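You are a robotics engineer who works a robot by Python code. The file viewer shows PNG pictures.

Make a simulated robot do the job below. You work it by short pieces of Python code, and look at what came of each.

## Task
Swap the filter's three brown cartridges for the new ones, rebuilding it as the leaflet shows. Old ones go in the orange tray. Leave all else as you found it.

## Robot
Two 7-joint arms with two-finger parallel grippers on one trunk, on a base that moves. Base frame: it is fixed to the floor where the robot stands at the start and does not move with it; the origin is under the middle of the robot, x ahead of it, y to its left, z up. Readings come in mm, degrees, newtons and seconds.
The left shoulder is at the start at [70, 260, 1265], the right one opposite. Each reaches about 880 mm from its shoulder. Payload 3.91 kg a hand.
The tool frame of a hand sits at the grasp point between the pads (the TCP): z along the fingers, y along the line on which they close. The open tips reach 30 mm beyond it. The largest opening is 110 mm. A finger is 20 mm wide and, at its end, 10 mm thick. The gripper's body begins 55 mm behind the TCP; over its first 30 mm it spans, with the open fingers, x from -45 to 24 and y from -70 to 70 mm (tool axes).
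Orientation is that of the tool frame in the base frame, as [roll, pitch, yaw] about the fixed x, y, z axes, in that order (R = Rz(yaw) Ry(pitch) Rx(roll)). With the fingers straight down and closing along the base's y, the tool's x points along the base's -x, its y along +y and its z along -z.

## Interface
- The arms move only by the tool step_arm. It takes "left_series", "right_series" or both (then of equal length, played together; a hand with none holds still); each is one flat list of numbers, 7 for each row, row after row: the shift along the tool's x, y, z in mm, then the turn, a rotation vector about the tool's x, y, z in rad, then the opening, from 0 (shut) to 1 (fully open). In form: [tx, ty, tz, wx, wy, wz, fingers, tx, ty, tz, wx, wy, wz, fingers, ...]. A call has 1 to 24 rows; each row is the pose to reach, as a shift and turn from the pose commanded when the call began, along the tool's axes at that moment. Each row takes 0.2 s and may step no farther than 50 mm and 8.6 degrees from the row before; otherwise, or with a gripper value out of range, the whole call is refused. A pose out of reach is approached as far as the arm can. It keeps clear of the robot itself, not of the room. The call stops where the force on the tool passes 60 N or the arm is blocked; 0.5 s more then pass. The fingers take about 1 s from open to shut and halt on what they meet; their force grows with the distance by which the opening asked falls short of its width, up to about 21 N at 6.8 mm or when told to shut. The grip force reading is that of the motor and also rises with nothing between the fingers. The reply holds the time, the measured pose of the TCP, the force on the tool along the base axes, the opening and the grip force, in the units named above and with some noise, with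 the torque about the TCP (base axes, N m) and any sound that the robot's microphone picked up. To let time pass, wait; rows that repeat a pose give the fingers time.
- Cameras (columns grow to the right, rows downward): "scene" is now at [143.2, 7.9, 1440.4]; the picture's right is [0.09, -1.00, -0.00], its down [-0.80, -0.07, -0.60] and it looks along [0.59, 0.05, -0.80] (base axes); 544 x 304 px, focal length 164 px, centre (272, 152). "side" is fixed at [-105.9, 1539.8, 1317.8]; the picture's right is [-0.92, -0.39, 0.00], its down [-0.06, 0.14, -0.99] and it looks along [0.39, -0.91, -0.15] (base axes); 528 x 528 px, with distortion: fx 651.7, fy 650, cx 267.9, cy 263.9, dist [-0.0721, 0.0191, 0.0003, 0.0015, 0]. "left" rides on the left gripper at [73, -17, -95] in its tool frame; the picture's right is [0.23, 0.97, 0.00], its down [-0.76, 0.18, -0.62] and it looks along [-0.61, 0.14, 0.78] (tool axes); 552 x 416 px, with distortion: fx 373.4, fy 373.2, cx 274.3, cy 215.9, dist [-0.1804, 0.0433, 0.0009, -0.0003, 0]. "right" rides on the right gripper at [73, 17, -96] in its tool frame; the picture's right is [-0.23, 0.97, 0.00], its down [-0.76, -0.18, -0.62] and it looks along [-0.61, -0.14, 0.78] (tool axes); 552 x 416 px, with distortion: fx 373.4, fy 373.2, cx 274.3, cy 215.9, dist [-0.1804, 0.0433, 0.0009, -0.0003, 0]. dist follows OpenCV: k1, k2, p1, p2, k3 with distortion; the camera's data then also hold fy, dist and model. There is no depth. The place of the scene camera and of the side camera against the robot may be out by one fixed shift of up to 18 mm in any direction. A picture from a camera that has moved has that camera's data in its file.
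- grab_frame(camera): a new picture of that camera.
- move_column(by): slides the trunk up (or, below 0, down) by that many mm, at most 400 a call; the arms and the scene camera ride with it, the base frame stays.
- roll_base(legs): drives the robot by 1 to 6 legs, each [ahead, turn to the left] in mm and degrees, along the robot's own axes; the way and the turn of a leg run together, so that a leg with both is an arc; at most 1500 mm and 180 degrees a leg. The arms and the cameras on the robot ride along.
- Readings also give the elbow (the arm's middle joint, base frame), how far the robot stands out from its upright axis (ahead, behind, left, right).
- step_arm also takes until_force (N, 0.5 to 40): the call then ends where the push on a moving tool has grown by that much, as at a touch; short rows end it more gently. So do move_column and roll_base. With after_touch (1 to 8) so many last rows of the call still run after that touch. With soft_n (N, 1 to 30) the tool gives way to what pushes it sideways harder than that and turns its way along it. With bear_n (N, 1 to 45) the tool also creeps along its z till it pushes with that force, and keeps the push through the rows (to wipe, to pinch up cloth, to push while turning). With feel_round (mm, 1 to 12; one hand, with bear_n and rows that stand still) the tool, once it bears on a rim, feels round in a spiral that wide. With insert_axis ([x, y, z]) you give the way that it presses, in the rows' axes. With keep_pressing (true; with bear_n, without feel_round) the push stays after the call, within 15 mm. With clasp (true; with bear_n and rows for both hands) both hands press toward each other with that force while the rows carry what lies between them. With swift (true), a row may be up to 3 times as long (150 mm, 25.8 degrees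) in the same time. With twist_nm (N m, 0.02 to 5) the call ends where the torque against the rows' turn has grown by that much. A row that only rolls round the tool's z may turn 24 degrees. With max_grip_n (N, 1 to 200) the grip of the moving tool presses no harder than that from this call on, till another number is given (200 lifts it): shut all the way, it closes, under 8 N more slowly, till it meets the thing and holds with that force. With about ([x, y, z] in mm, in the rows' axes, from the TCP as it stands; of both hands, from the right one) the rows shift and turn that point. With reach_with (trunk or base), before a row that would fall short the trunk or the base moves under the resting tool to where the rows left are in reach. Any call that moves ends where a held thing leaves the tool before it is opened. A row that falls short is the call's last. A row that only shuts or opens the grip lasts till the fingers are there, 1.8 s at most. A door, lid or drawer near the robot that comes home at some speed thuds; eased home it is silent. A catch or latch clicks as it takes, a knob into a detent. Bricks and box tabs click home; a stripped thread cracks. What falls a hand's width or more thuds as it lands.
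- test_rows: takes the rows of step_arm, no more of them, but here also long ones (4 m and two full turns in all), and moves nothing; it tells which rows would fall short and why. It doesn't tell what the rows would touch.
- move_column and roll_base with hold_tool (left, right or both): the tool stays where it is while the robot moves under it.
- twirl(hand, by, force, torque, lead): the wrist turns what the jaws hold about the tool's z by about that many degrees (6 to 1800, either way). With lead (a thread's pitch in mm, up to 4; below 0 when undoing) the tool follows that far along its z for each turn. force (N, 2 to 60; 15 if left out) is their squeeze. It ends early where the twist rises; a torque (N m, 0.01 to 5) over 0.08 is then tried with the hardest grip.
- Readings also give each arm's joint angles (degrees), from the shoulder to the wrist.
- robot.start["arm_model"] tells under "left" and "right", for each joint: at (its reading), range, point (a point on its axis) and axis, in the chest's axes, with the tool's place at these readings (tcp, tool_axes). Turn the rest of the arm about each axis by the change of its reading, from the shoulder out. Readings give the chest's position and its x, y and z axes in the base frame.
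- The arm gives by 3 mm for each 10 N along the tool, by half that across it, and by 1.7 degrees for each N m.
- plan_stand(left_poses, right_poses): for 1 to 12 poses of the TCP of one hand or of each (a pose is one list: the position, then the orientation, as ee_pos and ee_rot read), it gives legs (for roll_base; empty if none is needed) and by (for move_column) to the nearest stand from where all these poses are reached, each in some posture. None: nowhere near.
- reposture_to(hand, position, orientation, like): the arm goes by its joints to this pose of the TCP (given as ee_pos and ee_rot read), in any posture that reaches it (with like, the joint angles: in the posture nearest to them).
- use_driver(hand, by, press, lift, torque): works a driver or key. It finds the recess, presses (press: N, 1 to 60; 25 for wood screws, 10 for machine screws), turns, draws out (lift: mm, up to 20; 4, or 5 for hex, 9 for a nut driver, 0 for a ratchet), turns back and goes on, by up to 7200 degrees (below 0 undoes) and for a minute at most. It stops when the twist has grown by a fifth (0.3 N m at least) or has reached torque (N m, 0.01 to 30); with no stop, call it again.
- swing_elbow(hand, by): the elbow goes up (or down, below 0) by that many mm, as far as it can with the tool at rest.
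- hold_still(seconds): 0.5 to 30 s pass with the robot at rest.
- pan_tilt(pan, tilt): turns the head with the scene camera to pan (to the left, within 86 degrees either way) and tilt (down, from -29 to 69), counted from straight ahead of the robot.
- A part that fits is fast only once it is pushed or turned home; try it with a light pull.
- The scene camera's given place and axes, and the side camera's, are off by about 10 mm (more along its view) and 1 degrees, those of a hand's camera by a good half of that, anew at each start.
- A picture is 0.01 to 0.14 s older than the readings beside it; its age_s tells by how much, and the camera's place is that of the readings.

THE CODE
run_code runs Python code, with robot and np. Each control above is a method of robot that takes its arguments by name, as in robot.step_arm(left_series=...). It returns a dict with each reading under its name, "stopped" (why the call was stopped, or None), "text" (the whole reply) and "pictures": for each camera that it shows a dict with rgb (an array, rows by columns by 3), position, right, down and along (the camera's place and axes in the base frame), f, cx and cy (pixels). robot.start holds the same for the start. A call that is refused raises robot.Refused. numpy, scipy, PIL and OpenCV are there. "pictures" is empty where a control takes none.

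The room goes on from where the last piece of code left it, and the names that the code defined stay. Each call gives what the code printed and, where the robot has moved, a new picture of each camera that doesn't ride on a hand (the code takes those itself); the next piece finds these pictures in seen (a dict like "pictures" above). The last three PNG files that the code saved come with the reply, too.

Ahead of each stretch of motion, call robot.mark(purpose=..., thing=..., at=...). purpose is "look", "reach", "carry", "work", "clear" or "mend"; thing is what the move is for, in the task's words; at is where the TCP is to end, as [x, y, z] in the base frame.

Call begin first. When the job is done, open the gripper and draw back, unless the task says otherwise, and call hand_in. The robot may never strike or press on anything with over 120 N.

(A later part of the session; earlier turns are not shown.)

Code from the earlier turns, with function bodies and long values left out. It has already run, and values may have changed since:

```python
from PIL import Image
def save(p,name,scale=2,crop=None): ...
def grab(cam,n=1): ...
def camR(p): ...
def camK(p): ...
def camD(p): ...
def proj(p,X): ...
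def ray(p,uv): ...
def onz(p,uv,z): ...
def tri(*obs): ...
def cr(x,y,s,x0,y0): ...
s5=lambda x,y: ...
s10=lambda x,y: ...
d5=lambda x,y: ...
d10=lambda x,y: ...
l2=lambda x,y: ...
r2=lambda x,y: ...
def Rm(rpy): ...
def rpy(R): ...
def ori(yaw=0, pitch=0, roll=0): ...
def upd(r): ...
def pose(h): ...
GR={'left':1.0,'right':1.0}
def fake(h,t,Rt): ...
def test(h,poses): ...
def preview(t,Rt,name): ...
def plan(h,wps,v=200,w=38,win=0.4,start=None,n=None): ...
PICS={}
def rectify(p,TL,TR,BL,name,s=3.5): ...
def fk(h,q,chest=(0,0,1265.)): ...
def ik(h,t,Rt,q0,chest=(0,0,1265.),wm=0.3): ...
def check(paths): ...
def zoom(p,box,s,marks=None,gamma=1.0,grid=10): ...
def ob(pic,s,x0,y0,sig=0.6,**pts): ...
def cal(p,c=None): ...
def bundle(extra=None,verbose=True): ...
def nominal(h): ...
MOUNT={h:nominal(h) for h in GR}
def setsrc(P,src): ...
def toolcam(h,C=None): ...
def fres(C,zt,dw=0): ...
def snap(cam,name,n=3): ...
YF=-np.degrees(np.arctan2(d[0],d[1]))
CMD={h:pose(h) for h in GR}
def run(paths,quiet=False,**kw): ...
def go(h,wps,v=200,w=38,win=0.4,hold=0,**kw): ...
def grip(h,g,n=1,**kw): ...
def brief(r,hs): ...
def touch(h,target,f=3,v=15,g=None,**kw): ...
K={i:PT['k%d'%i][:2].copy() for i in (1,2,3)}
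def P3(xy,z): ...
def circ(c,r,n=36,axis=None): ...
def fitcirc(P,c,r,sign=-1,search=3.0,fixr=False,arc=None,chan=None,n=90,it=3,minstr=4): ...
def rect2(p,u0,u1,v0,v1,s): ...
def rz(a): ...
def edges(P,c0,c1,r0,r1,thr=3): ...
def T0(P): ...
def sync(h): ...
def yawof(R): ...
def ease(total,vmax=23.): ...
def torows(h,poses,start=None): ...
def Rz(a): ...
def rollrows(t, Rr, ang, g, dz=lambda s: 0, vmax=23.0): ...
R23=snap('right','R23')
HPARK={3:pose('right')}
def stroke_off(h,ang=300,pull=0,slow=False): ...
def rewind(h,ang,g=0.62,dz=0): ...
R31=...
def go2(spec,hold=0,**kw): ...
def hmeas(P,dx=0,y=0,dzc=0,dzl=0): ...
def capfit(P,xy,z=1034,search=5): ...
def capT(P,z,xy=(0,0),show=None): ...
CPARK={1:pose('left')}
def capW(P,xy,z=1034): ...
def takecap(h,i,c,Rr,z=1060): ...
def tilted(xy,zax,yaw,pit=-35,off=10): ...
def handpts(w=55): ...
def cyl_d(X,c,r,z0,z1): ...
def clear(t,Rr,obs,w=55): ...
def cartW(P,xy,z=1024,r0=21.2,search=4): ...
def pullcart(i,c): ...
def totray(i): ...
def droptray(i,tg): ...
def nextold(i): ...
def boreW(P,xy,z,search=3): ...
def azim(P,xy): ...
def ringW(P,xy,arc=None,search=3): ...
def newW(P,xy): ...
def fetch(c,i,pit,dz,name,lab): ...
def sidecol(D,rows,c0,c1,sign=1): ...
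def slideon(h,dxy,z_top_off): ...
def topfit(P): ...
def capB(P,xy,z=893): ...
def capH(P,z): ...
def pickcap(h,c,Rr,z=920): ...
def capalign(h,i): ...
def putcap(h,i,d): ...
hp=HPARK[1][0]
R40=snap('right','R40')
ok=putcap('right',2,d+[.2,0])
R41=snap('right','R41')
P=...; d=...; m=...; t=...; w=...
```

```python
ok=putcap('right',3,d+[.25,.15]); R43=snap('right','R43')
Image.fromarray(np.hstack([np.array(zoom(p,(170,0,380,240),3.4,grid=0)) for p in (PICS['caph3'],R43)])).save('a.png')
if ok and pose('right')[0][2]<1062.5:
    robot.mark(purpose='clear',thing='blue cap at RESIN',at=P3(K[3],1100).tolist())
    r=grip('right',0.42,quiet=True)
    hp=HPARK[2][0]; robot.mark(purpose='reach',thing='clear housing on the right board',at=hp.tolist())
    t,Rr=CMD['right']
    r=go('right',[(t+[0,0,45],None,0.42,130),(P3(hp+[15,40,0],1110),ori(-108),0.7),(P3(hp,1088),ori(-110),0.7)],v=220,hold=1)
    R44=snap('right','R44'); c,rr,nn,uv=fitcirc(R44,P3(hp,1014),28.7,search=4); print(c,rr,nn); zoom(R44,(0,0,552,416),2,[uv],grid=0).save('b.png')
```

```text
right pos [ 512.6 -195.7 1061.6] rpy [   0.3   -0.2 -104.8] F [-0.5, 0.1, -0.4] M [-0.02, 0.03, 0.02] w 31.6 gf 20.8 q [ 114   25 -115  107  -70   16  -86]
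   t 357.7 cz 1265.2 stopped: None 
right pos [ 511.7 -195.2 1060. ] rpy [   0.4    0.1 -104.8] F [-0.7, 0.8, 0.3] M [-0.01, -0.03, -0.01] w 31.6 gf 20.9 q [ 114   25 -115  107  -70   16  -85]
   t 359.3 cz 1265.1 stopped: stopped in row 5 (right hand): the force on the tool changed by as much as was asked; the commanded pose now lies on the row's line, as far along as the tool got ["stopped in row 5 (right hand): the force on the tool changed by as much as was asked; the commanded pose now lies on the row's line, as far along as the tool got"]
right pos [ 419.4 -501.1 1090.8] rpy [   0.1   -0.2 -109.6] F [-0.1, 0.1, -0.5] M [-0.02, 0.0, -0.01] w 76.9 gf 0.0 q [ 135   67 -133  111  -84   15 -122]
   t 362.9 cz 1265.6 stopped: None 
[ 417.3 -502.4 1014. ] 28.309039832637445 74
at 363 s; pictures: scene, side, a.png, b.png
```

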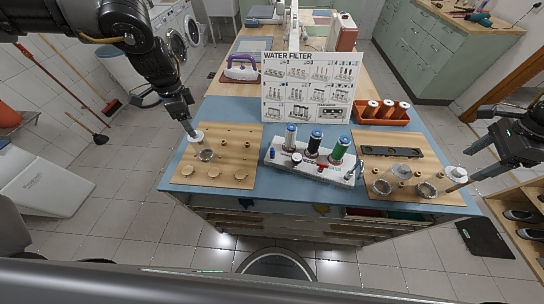

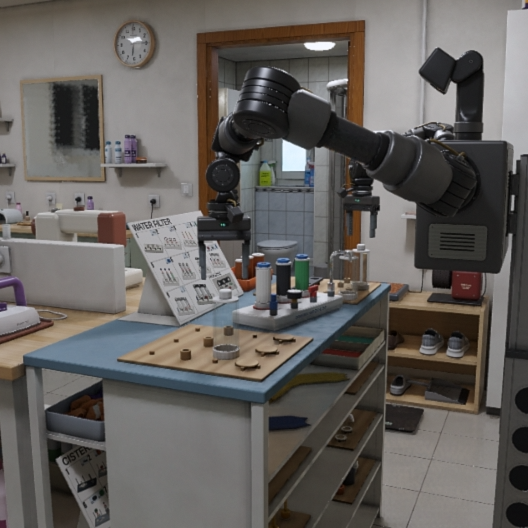

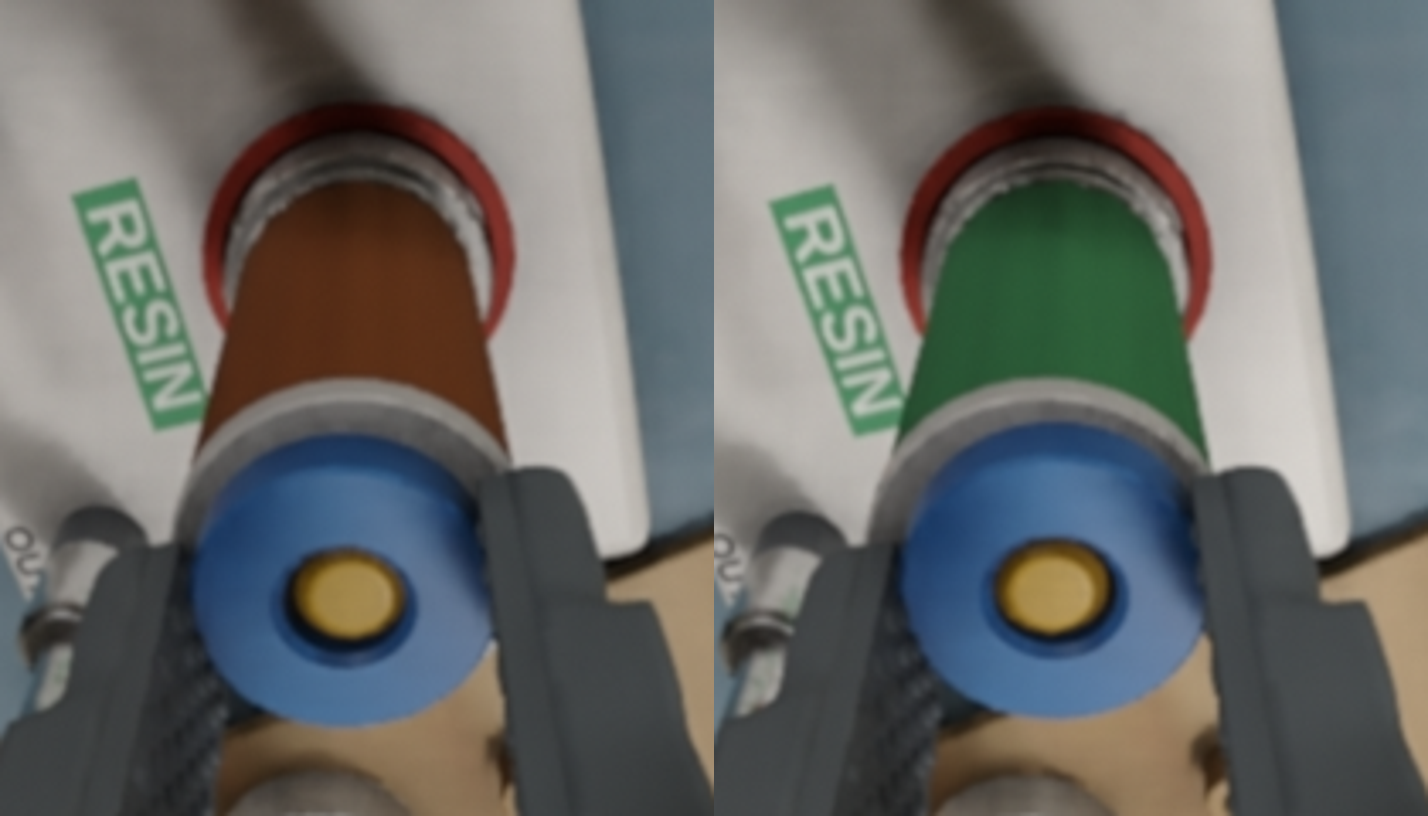

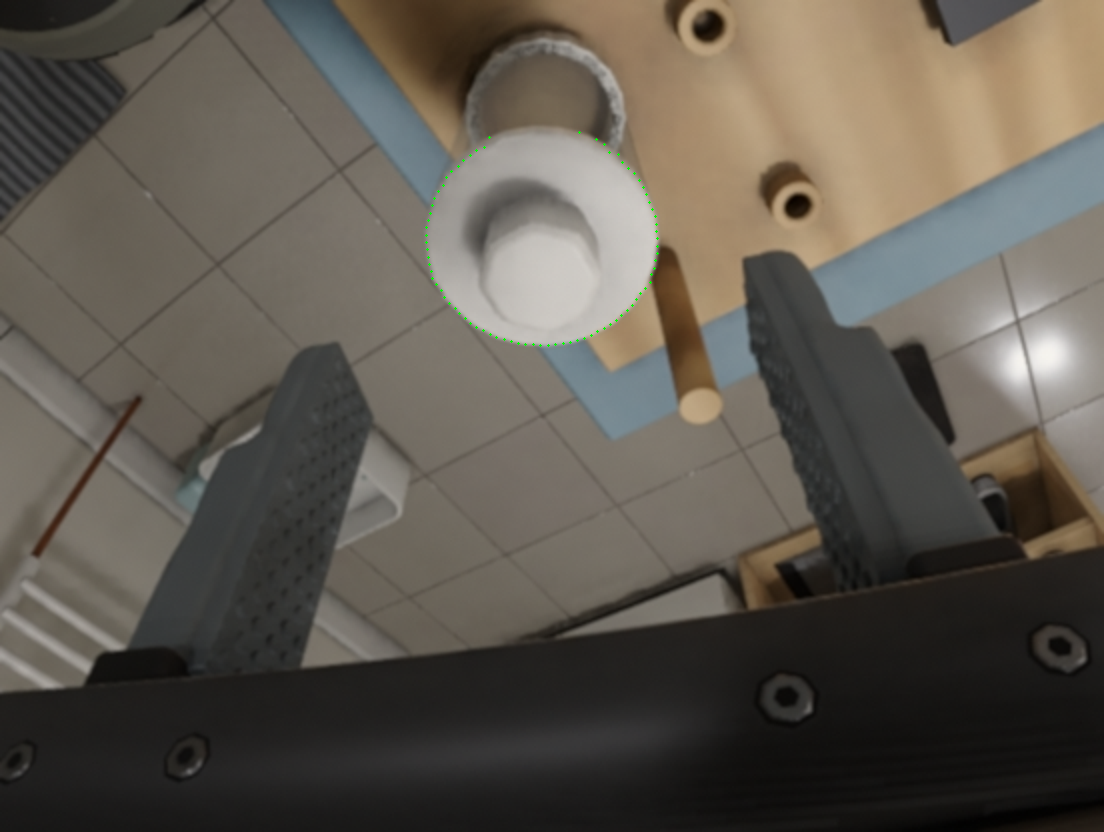

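```python
def hous(P,dx=-.7):
    Q=T0(P); f=(lambda a,b:(a,b)) if P['cam']=='right' else (lambda a,b:(360-b,360-a))
    b=fitcirc(Q,[dx,0,12.5],25.7,sign=1,search=2,fixr=True,arc=f(145,215),n=90,minstr=2,it=3)
    c=fitcirc(Q,[dx,0,-118],28.6,sign=0,search=2,fixr=True,arc=f(125,240),n=60,chan=(-.5,.5,1),minstr=2)
    print('in hand: lid',b[0].round(2),b[2],'collar',c[0].round(2),c[2]); return Q,[b[3],c[3]],b[0],c[0]
hous(R31); hous(R23)
sync('right'); tg=P3(c,1001.5)+[.6,.6,0]
r=go('right',[(tg,ori(-110),0.62)],v=130,hold=1)
R45=snap('right','R45'); Q,m,lid,col=hous(R45); zoom(Q,(160,20,390,300),3,m,grid=0).save('a.png')
```

```text
in hand: lid [-1.1 -0.7 12.5] 90 collar [   0.8   -0.5 -118. ] 49
in hand: lid [-0.2 -0.7 12.5] 90 collar [   0.6   -1.  -118. ] 53
right pos [ 416.3 -500.2 1000.9] rpy [  -0.4    0.  -110.6] F [1.0, -0.3, 0.2] M [0.0, 0.02, 0.0] w 68.7 gf 0.0 q [ 124   68 -136  111  -72    6 -121]
   t 364.6 cz 1265.4 stopped: None 
in hand: lid [-0.4 -0.8 12.5] 90 collar [  -0.     0.6 -118. ] 45
at 365 s; pictures: scene, side, a.png
```

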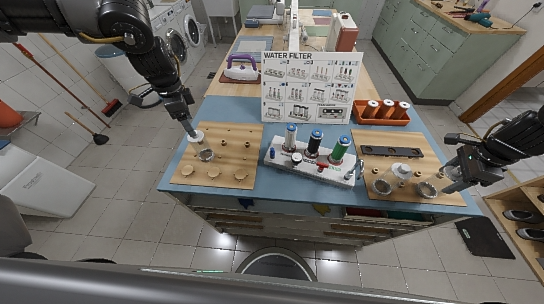

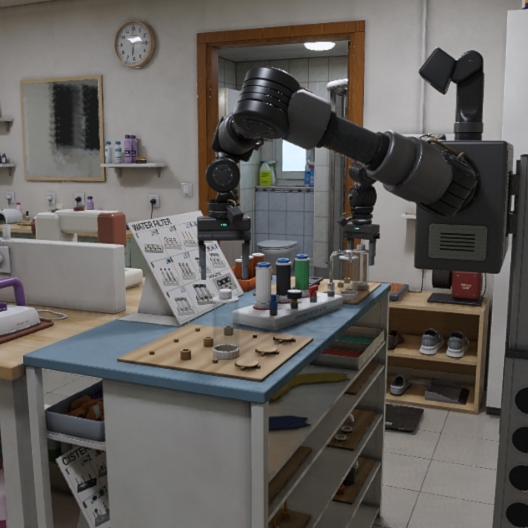

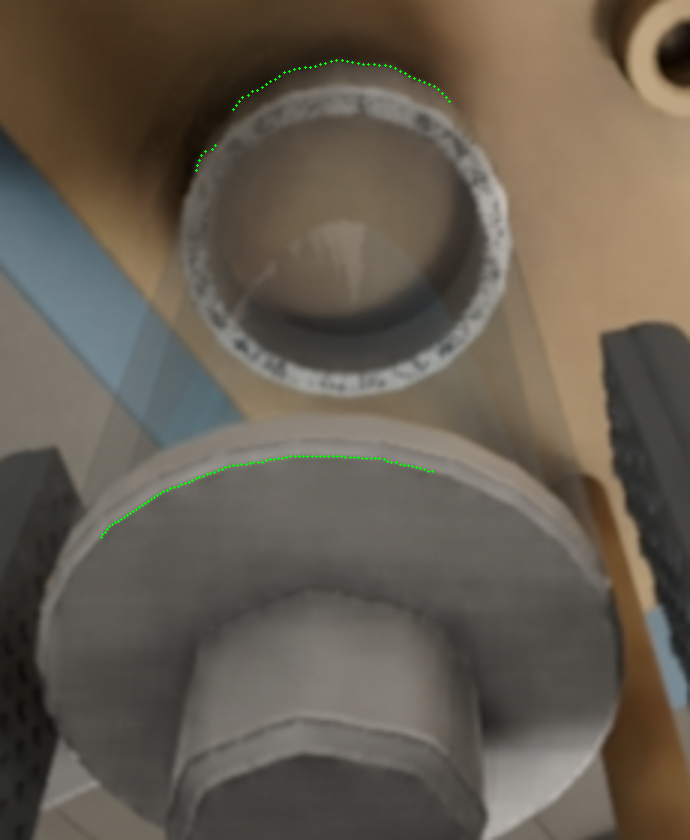

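```python
r=grip('right',0,2)
robot.mark(purpose='carry',thing='clear housing onto the CARBON seat',at=P3(K[2],1044).tolist())
t,Rr=CMD['right']
r=go('right',[(t+[0,0,70],None,0,170),([455,-480,1180],ori(-102),0),([520,-300,1185],ori(-75),0),(P3(K[2]+[-2,-22],1185),ori(-38),0),(P3(K[2],1165),ori(-35),0,100)],v=220,hold=1)
def houalign(h,i,name):
    P=snap(h,name); t,Rt=P['tool']; a=azim(P,t); cz=t-Rt[:,2]*-101.5   # collar's top annulus
    return P,t,Rt,a
R46=snap('right','R46'); t,Rt=pose('right')
zoom(R46,(170,0,380,220),5,[proj(cal(R46),circ(t+[0,0,-118.5],28.6)),proj(cal(R46),circ(t+[0,0,-102],28.6)),proj(cal(R46),circ(P3(K[2],914),29.45))],grid=0).save('a.png')
D15=snap('side','D15',6); zoom(D15,(250,195,320,310),9,gamma=.8).save('b.png')
```

```text
right pos [ 416.7 -500.5 1001. ] rpy [  -0.5    0.  -110.6] F [-0.1, -0.4, 0.7] M [-0.01, 0.03, 0.0] w 55.9 gf 21.1 q [ 124   68 -136  110  -72    7 -121]
   t 365.6 cz 1265.4 stopped: None 
right pos [ 534.9 -105.2 1163.7] rpy [ -0.3  -0.1 -34.9] F [0.2, -0.2, -0.4] M [0.01, -0.01, -0.01] w 55.9 gf 20.5 q [ 128    9 -121   94  -63   36 -152]
   t 369.6 cz 1265.5 stopped: None
at 370 s; pictures: scene, side, a.png, b.png
```

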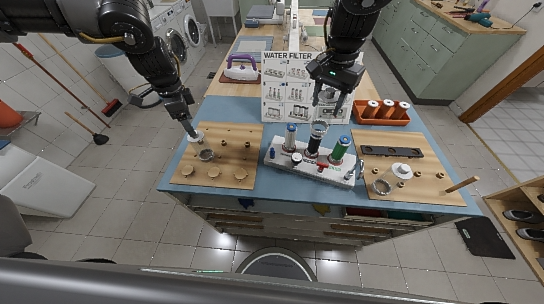

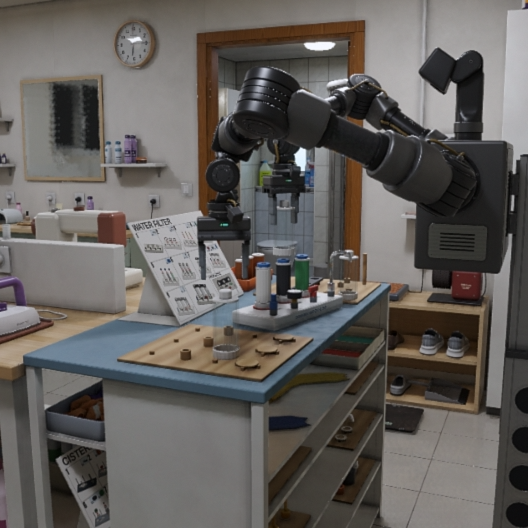

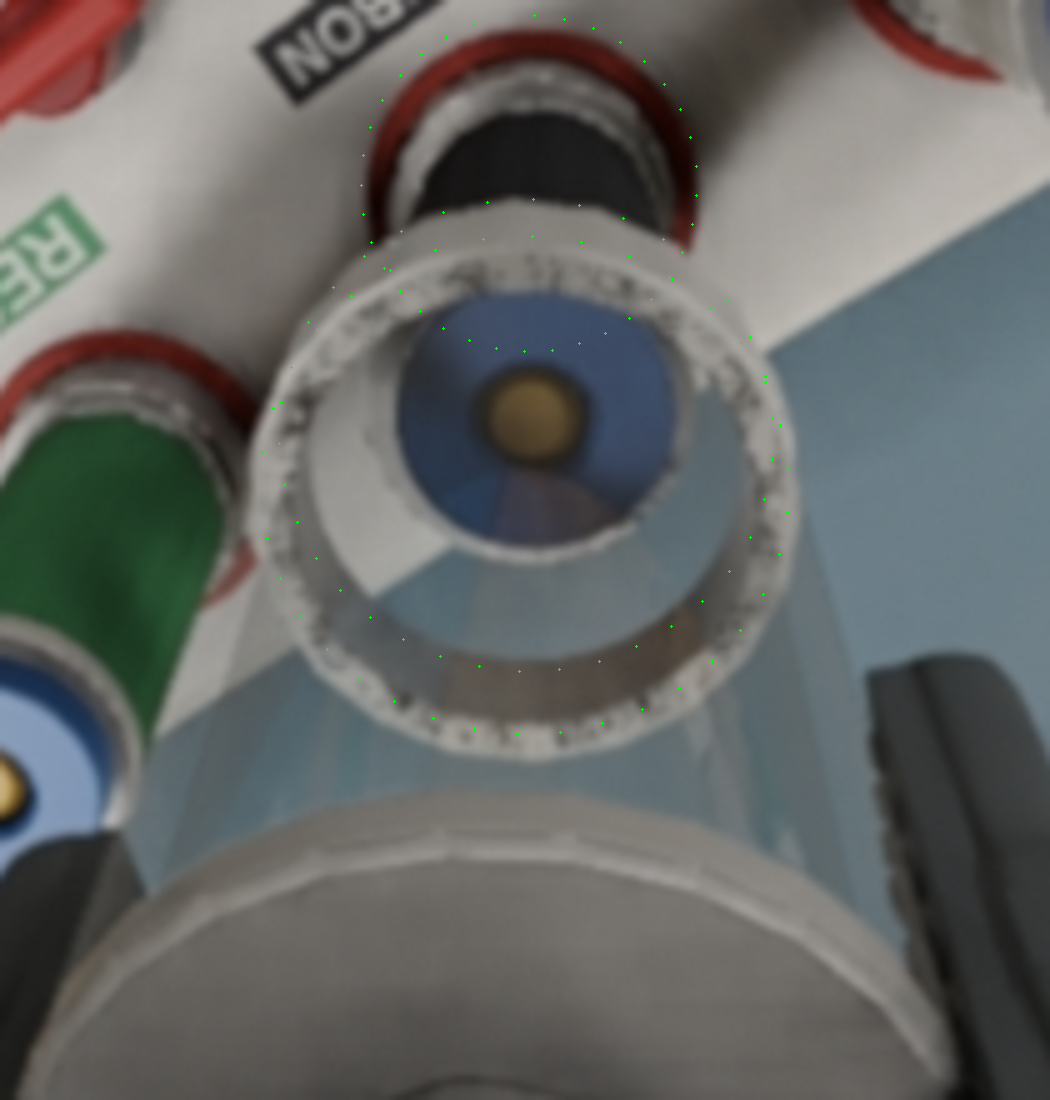

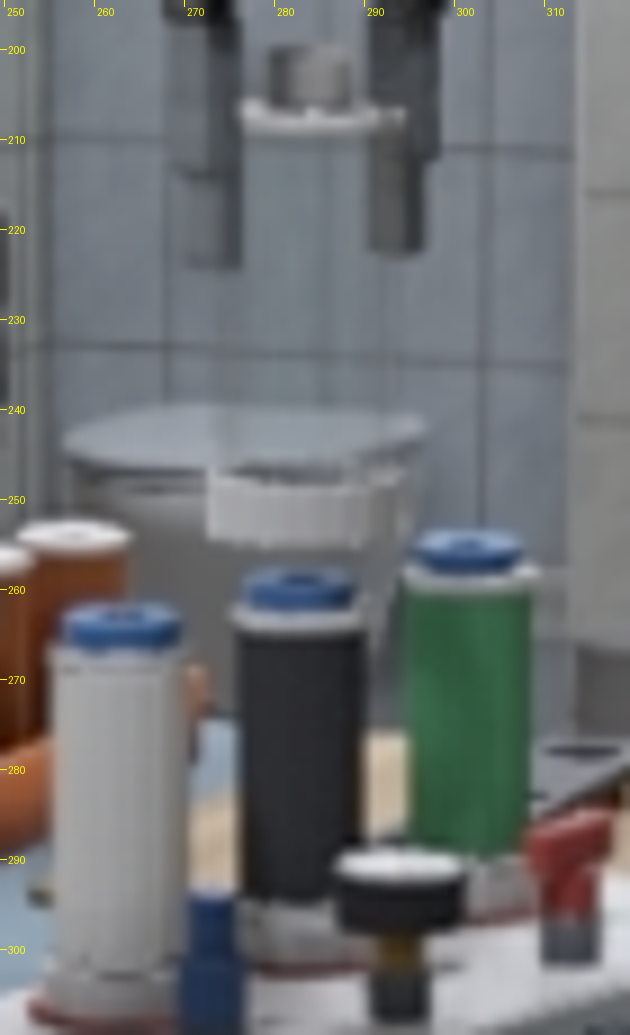

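```python
np.set_printoptions(precision=2)
def collarfit(P):
    t,Rt=P['tool']; a=azim(P,t); c0=t+Rt[:,2]*100.5
    o=fitcirc(P,c0,29.5,sign=-1,search=2.5,arc=(a-110,a+110),n=120); print('collar top',o[0],round(o[1],2),o[2]); return o
def hoverfit(P,i):
    a=azim(P,K[i]); g=ringW(P,K[i],arc=(a+95,a+265),search=5)
    cp=fitcirc(P,P3(g[0],1034),17,sign=-1,search=2.5,chan=(-1,0,1),arc=(a-90,a+90),fixr=True,minstr=2); print('cap',cp[0],cp[2])
    co=collarfit(P); return g,cp,co
g,cp,co=hoverfit(R46,2); print(pose('right')[0]); collarfit(R31); print(R31['tool'][0]); collarfit(R23); print(R23['tool'][0])
zoom(R46,(170,0,380,220),5,[g[3],cp[3],co[3]],grid=0).save('a.png'); np.set_printoptions(precision=1)
```

```text
ring [ 535.68 -106.33  914.  ] 102
cap [ 535.53 -104.26 1034.  ] 75
collar top [ 535.83 -106.29 1063.2 ] 29.76 112
[ 534.9 -105.2 1163.7]
collar top [ 416.74 -502.54  910.9 ] 29.5 112
[ 417.9 -501.2 1011.4]
collar top [ 418.67 -351.71  901.  ] 29.58 120
[ 419.9 -349.7 1001.5]
at 370 s; pictures: a.png
```

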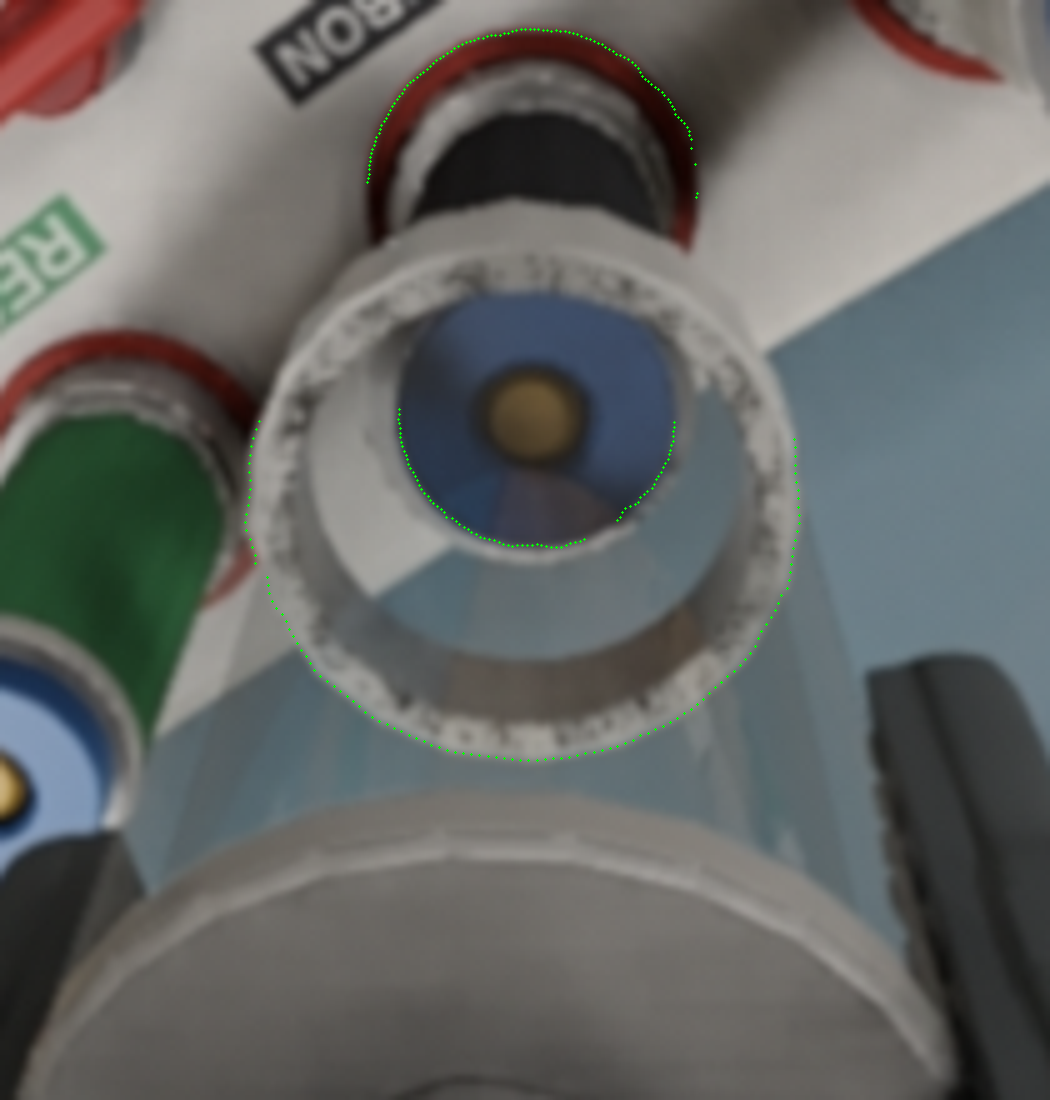

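```python
np.set_printoptions(precision=2)
def givenrot(P):
    A=P['given'][1]; c,M=MOUNT[P['cam']]; Rt=A.T@M; return P['given'][0]-Rt@c,Rt
for n in ('R46','R45','R44','cal3','cal2','R33','R36','R31','R29'):
    t_,R_=givenrot(PICS[n]); t2,R2_=PICS[n]['tool']; print(n,'given z-axis',R_[:2,2]*100,'reading',R2_[:2,2]*100,'dpos',t_-t2)
PA=dict(R46); setsrc(PA,'A'); g,cp,co=hoverfit(PA,2)
a=azim(R46,K[2]); c0,n=capfit(R46,cp[0][:2],1031); rod=fitcirc(R46,P3(cp[0],1031),5.2,sign=-1,search=2,chan=(1,0,-.5),minstr=2); print('rod',rod[:3])
rim=fitcirc(R46,P3(rod[0],1024),21.1,sign=-1,search=2,arc=(a-60,a+50),fixr=True,minstr=2); print('rim',rim[:3])
boss=fitcirc(R46,P3(g[0],931),20.3,sign=1,search=2.5,arc=(a+125,a+235),fixr=True,minstr=2); print('cart bottom',boss[:3])
g3=fitcirc(R46,P3(K[3]+[2,-1],914),29.45,sign=-1,search=4,chan=(1,-1,0),arc=(110,200),fixr=True); print('ring3',g3[:3])
zoom(R46,(170,0,380,220),5,[rod[3],rim[3],boss[3],g3[3],g[3]],grid=0).save('a.png'); np.set_printoptions(precision=1)
```

```text
R46 given z-axis [-0.31 -0.52] reading [-0.16 -0.53] dpos [-0.85  0.41  2.14]
R45 given z-axis [-0.58  0.22] reading [-0.65  0.25] dpos [ 0.66 -1.48 -0.39]
R44 given z-axis [-0.02 -0.41] reading [ 0.05 -0.39] dpos [-0.81  1.3  -0.54]
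cal3 given z-axis [ 0.31 -0.67] reading [ 0.42 -0.47] dpos [ 0.92 -0.53 -0.97]
cal2 given z-axis [0.26 0.01] reading [ 0.12 -0.21] dpos [ 0.78 -0.79  0.3 ]
R33 given z-axis [-0.06  0.08] reading [-0.17  0.05] dpos [0.26 1.44 0.67]
R36 given z-axis [-0.53 -0.09] reading [-0.38 -0.08] dpos [-0.27 -0.39  1.25]
R31 given z-axis [0.17 0.39] reading [0.12 0.33] dpos [ 0.2   0.5  -1.81]
R29 given z-axis [-0.01 -0.04] reading [0. 0.] dpos [-0.24 -0.89  0.72]
ring [ 534.56 -106.16  914.  ] 103
cap [ 535.14 -104.54 1034.  ] 80
collar top [ 535.35 -106.53 1063.2 ] 30.09 112
rod (array([ 536.01, -105.85, 1031.  ]), np.float64(4.873042047455655), 78)
rim (array([ 536.56, -106.7 , 1024.  ]), 21.1, 56)
cart bottom (array([ 536.69, -106.97,  931.  ]), 20.3, 87)
ring3 (array([ 512.59, -196.21,  914.  ]), 29.45, 90)
at 370 s; pictures: a.png
```

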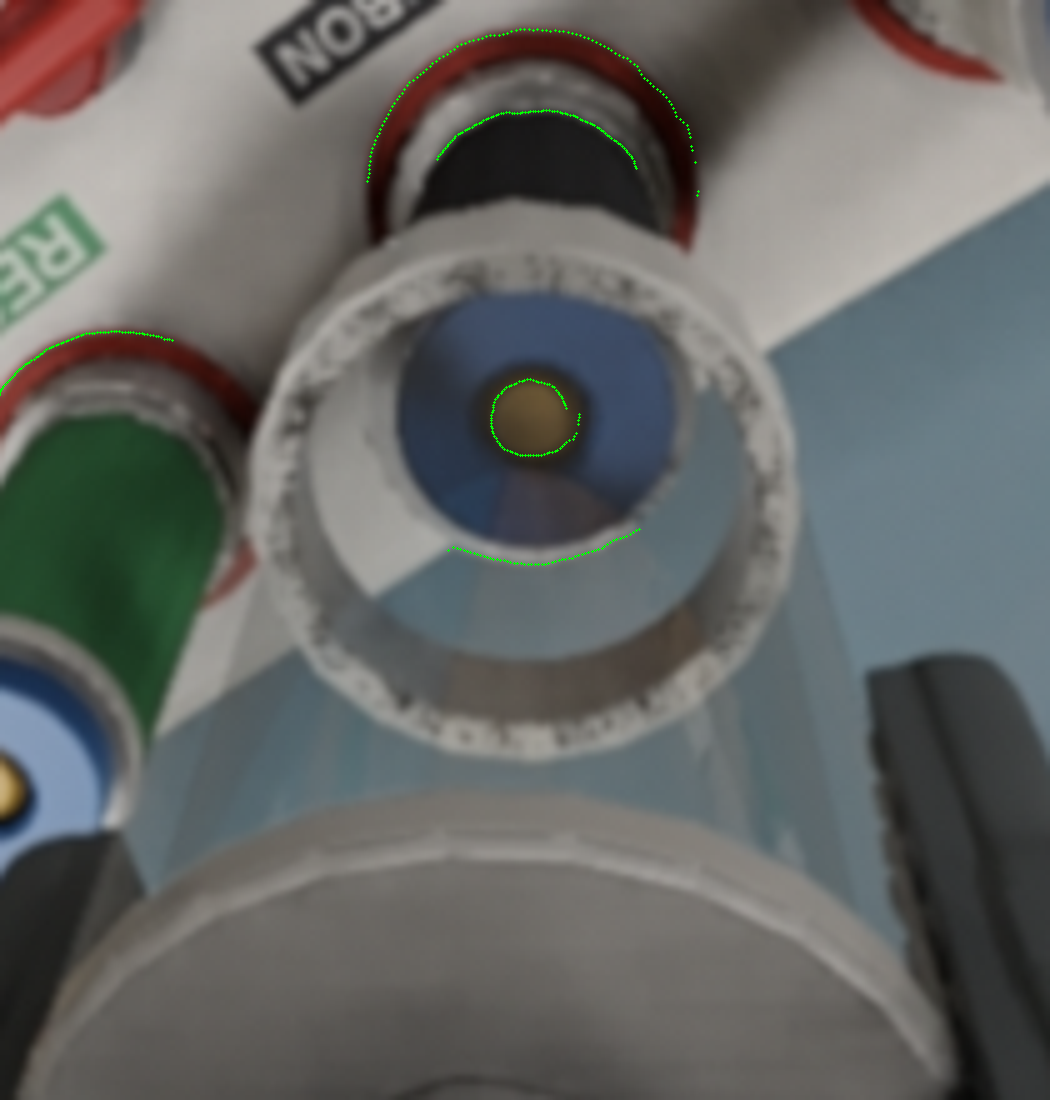

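```python
import inspect
print(pose('right'),CMD['right'],GR)
```

```text
(array([ 534.9, -105.2, 1163.7]), array([[-0.8,  0.6, -0. ],
       [ 0.6,  0.8, -0. ],
       [-0. , -0. , -1. ]])) (array([ 534. , -105.1, 1164.5]), array([[-0.8,  0.6, -0. ],
       [ 0.6,  0.8, -0. ],
       [-0. , -0. , -1. ]])) {'left': 0.7, 'right': 0}
at 370 s; pictures: none, as the robot has not moved
```

```python
P=snap('right','R47',4)
g,cp,co=hoverfit(P,2)
zoom(P,(0,0,552,416),2,marks=[g[3],co[3]],grid=0).save('a.png')
S=snap('scene','S47',2); zoom(S,(150,60,400,260),4,grid=0).save('b.png')
```

```text
ring [ 535.7 -106.3  914. ] 96
cap [ 535.6 -104.3 1034. ] 78
collar top [ 535.8 -106.3 1063.2] 29.77 112
at 370 s; pictures: a.png, b.png
```

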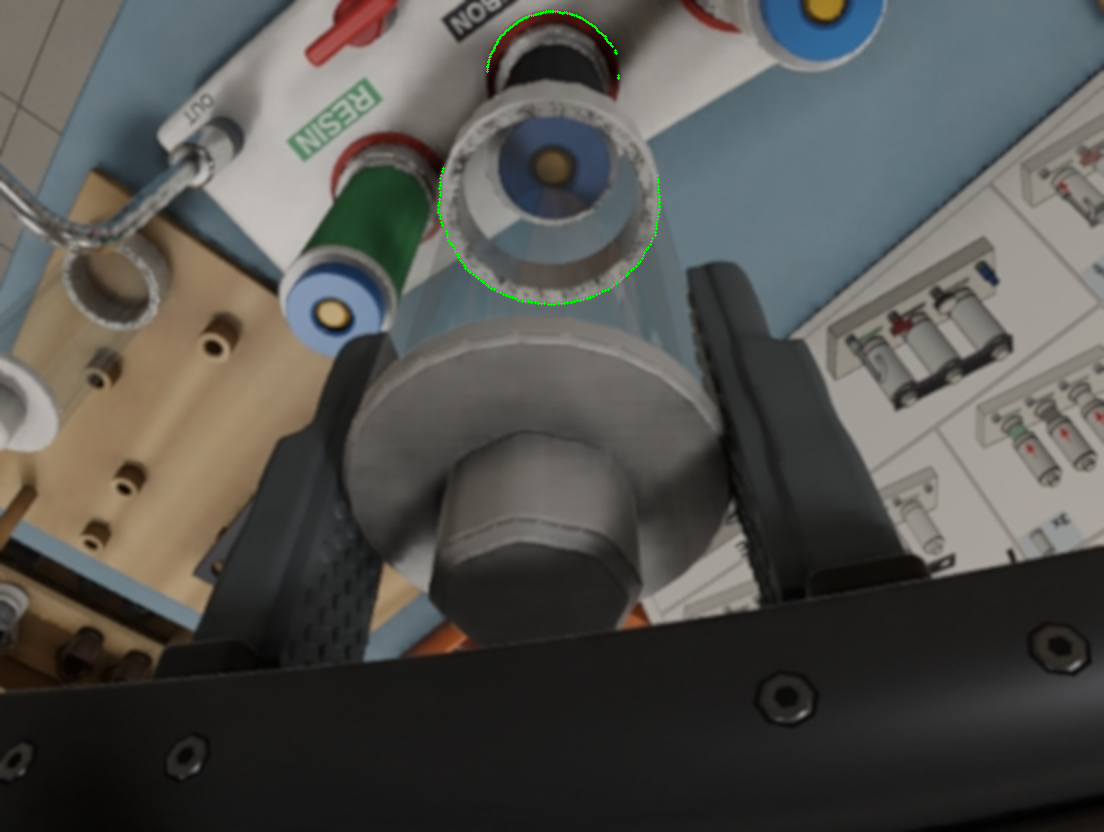

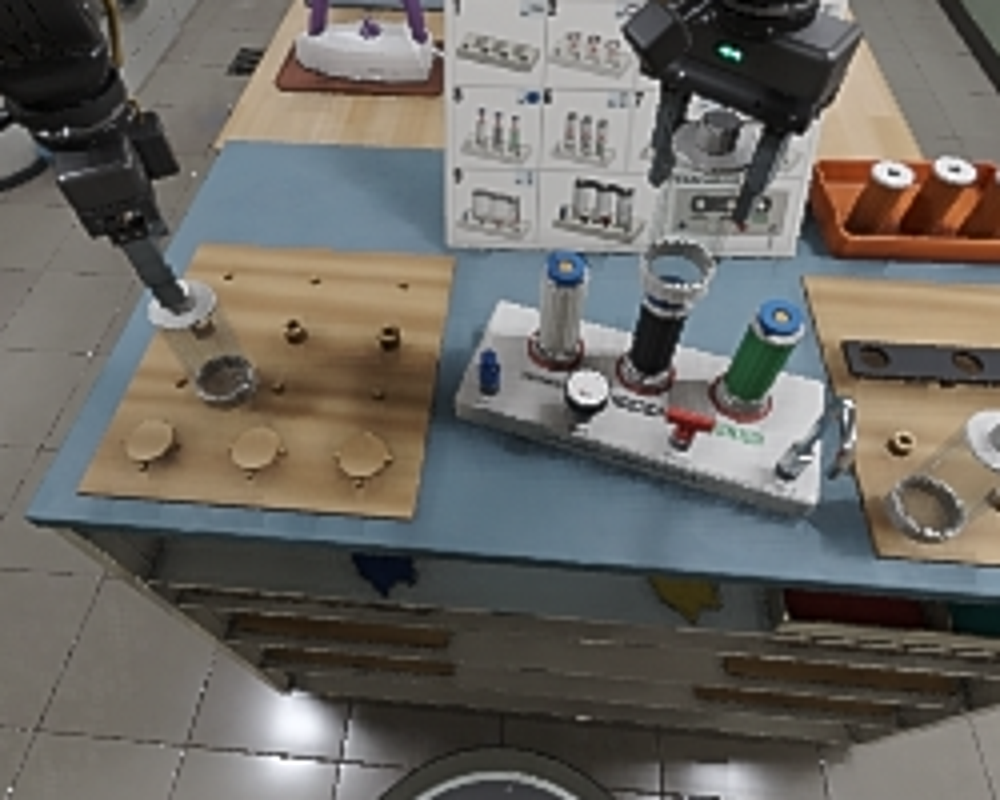

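```python
robot.mark(purpose='carry',thing='clear housing onto the CARBON seat',at=[534.5,-105.2,1044])
t,Rr=CMD['right']
r=touch('right',[t[0],t[1],1132],f=4,v=25)
if not r['stopped']:
    t,Rr=CMD['right']
    r=go('right',[([t[0],t[1],1052],None,None)],v=90)
P=snap('right','R48',4)
g=ringW(P,(535.7,-106.3),search=3); co=collarfit(P)
zoom(P,(150,0,400,260),4,marks=[g[3],co[3]],grid=0).save('a.png')
```

```text
right pos [ 534.  -104.5 1131.5] rpy [ -0.3   0.  -35.1] F [0.5, -0.1, -0.3] M [0.01, 0.0, 0.0] w 55.9 gf 21.6 q [ 125    9 -122   95  -62   32 -151]
   t 371.5 cz 1265.5 stopped: None 
right pos [ 533.8 -104.  1051.8] rpy [ -0.3  -0.1 -35. ] F [-0.8, -0.4, -0.4] M [-0.02, 0.02, 0.01] w 55.9 gf 21.5 q [ 116    9 -124   97  -58   22 -149]
   t 373.2 cz 1265.5 stopped: None 
ring [ 535.  -105.7  914. ] 47
collar top [ 533.9 -105.4  951.3] 29.04 33
at 373 s; pictures: scene, side, a.png
```

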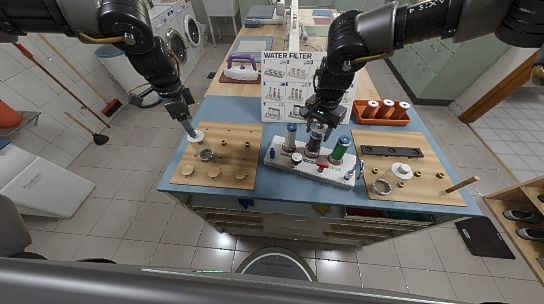

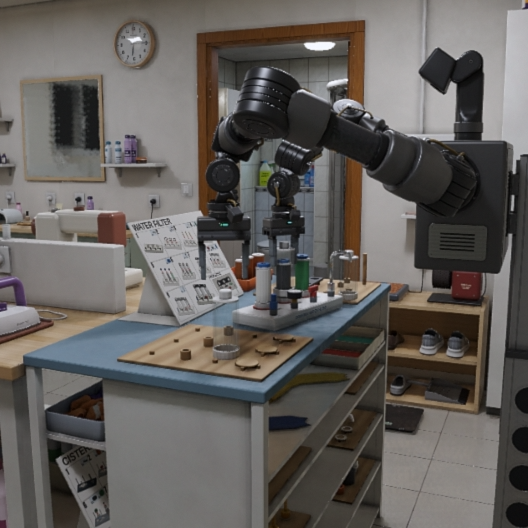

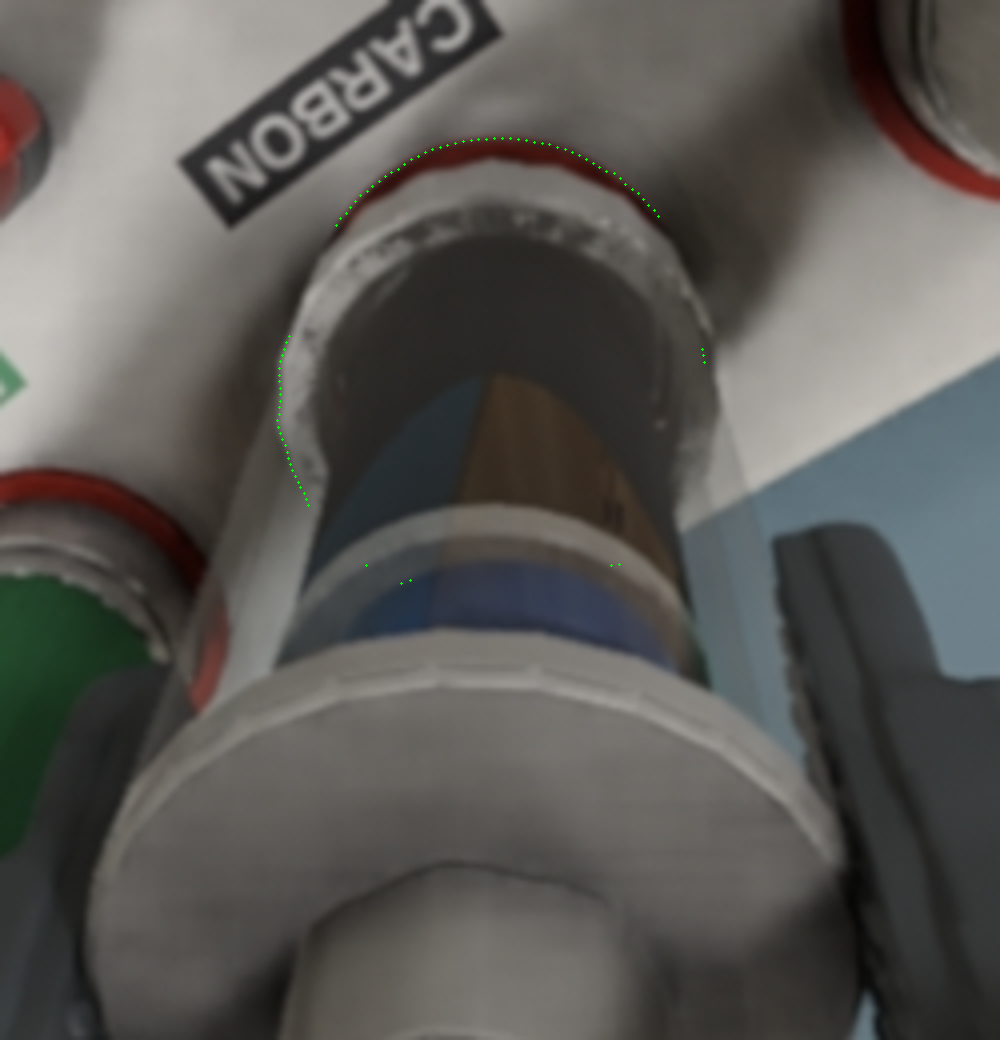

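```python
Q,mk,l,c=hous(P)
gq=fitcirc(Q,[0,0,914-1051.8],29.45,sign=-1,search=3,chan=(1,-1,0),arc=(130,230),fixr=True,n=90,minstr=6); print('ring in hand frame',gq[0],gq[2])
Q2,mk2,l2,c2=hous(PICS['R47'])
gq2=fitcirc(Q2,[0,0,914-1163.7],29.45,sign=-1,search=3,chan=(1,-1,0),arc=(100,260),fixr=True,n=90,minstr=6); print('ring in hand frame',gq2[0],gq2[2])
hmeas(P,dzc=-16.8)
print(CMD['right'][0])
zoom(P,(200,10,350,130),6,marks=mk+[gq[3]],grid=0).save('a.png')
```

```text
in hand: lid [-0.5 -1.2 12.5] 90 collar [  -0.3    0.4 -118. ] 45
ring in hand frame [   1.7   -0.2 -137.8] 84
in hand: lid [-0.5 -1.2 12.5] 90 collar [  -0.3    0.3 -118. ] 48
ring in hand frame [   0.8    0.9 -249.7] 76
cart [ -0.1  -0.1 -27.8] 60 lid [-0.5 -1.2 12.5] 90 collar [  -0.3    0.4 -118. ] 54
[ 533.9 -104.6 1051.9]
at 373 s; pictures: a.png
```

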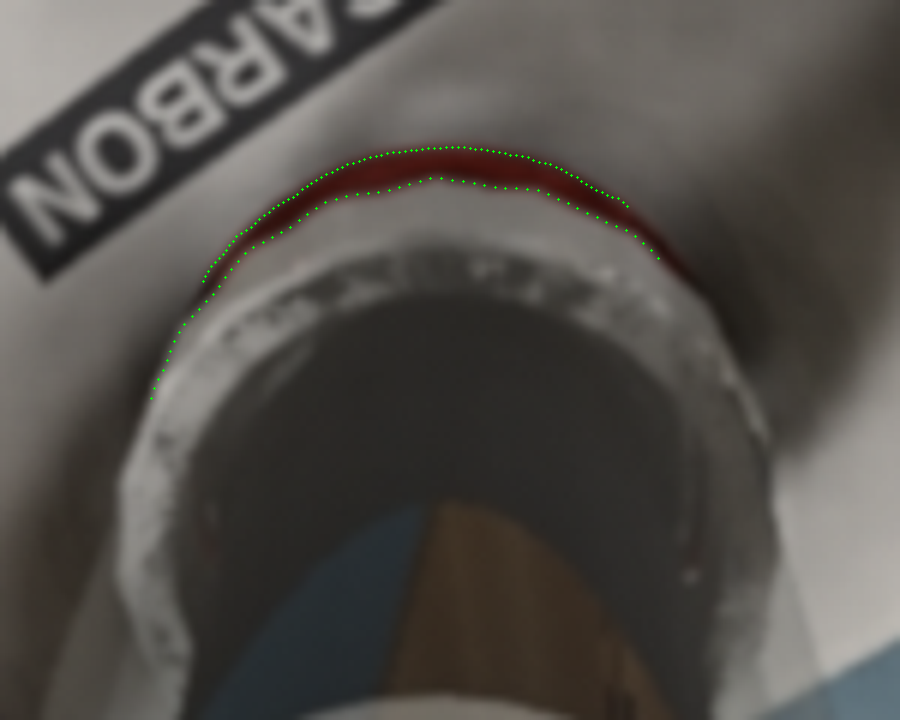

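```python
t,Rr=CMD['right']
tx=np.array([534.7,-105.6])
p=[(P3((t[:2]+tx)/2,1050.5),Rr,0),(P3(tx,1049),Rr,0)]+[(P3(tx,z),Rr,0) for z in np.arange(1047.5,1037,-1.5)]
r=run({'right':p},until_force=4)
P=snap('right','R49',4)
Q,mk,l,c=hous(P); hmeas(P,dzc=1035-pose('right')[0][2])
zoom(P,(150,0,400,260),4,marks=mk,grid=0).save('a.png')
```

```text
right pos [ 534.5 -106.3 1043.2] rpy [ -0.3  -0.1 -35. ] F [0.3, -0.1, -1.9] M [-0.01, 0.06, 0.03] w 56.0 gf 21.4 q [ 115    9 -124   96  -58   22 -149]
   t 375.2 cz 1265.5 stopped: stopped in row 7 (right hand): the force on the tool changed by as much as was asked; the commanded pose now lies on the row's line, as far along as the tool got ["stopped in row 7 (right hand): the force on the tool changed by as much as was asked; the commanded pose now lies on the row's line, as far along as the tool got"]
in hand: lid [-0.6 -1.1 12.5] 90 collar [  -0.5    0.5 -118. ] 45
cart [ -1.7   0.4 -19.2] 60 lid [-0.6 -1.1 12.5] 90 collar [  -0.5    0.4 -118. ] 52
at 375 s; pictures: scene, side, a.png
```

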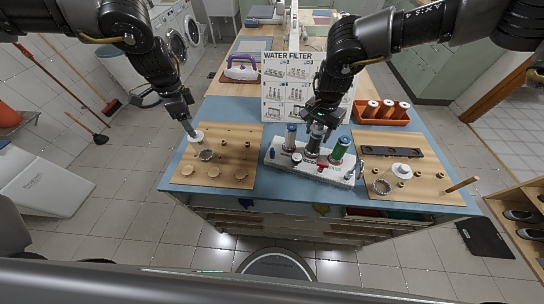

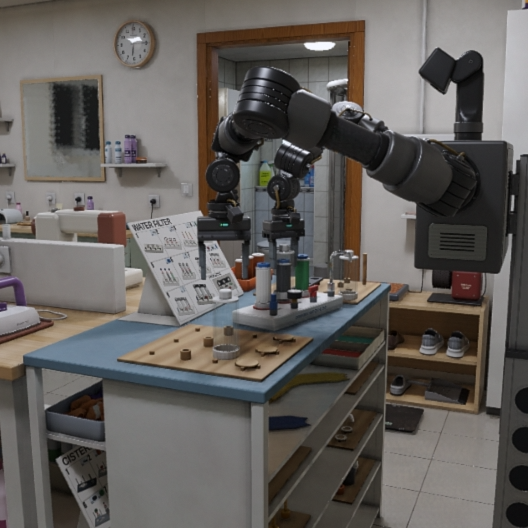

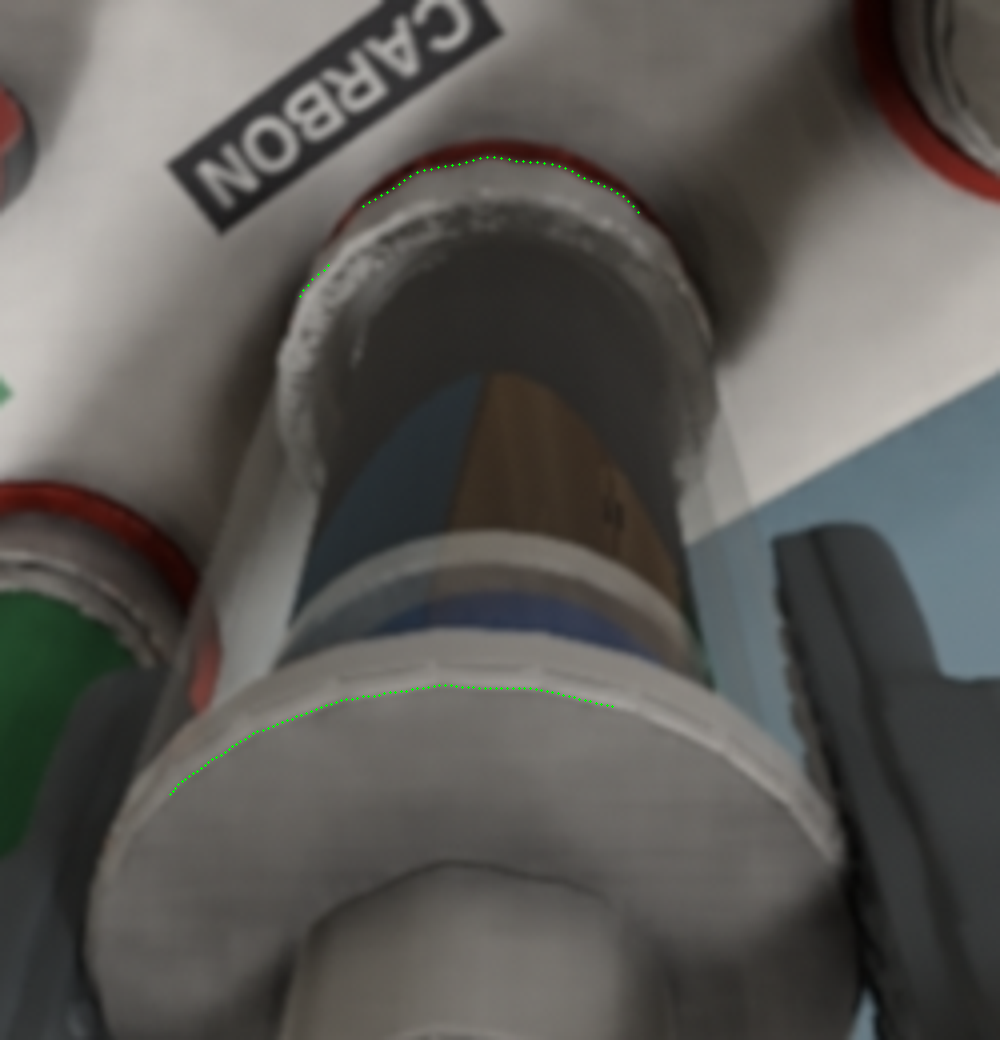

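```python
def stroke_on(h,ang=300,push=0,tw=0.35,shut=True,vmax=23.,hold=0):
    t,Rr=CMD[h]; A=list(ang*ease(ang,vmax))
    p=([(t,Rr,0)] if shut else [])+[(t+Rr[:,2]*(3*a/360+push*min(1,a/30)),Rr@Rz(a),0) for a in A]
    p+=[p[-1]]*hold
    c=check({h:p})
    if not c.startswith('every row is in reach'): raise RuntimeError(c)
    return run({h:p},twist_nm=tw)
robot.mark(purpose='work',thing='screw the CARBON housing down',at=[534.5,-106,1035])
print(CMD['right'][0])
r=stroke_on('right',300,push=1.3,shut=False)
P=snap('right','R50',4)
Q,mk,l,c=hous(P); hmeas(P,dzc=1035-pose('right')[0][2])
zoom(P,(150,0,400,260),4,marks=mk,grid=0).save('a.png')
```

```text
[ 534.5 -106.3 1043.8]
right pos [ 534.1 -104.9 1041.3] rpy [-0.3  0.1 24.9] F [0.0, 2.0, 1.4] M [-0.03, 0.02, -0.02] w 56.0 gf 21.2 q [ 108   12 -111   94  -72   16  146]
   t 378.6 cz 1263.9 stopped: None 
in hand: lid [-0.6 -1.  12.5] 87 collar [   0.1    0.2 -118. ] 56
cart [ -1.5  -0.7 -17.3] 60 lid [-0.6 -1.  12.5] 87 collar [   0.1    0.1 -118. ] 58
at 379 s; pictures: scene, side, a.png
```

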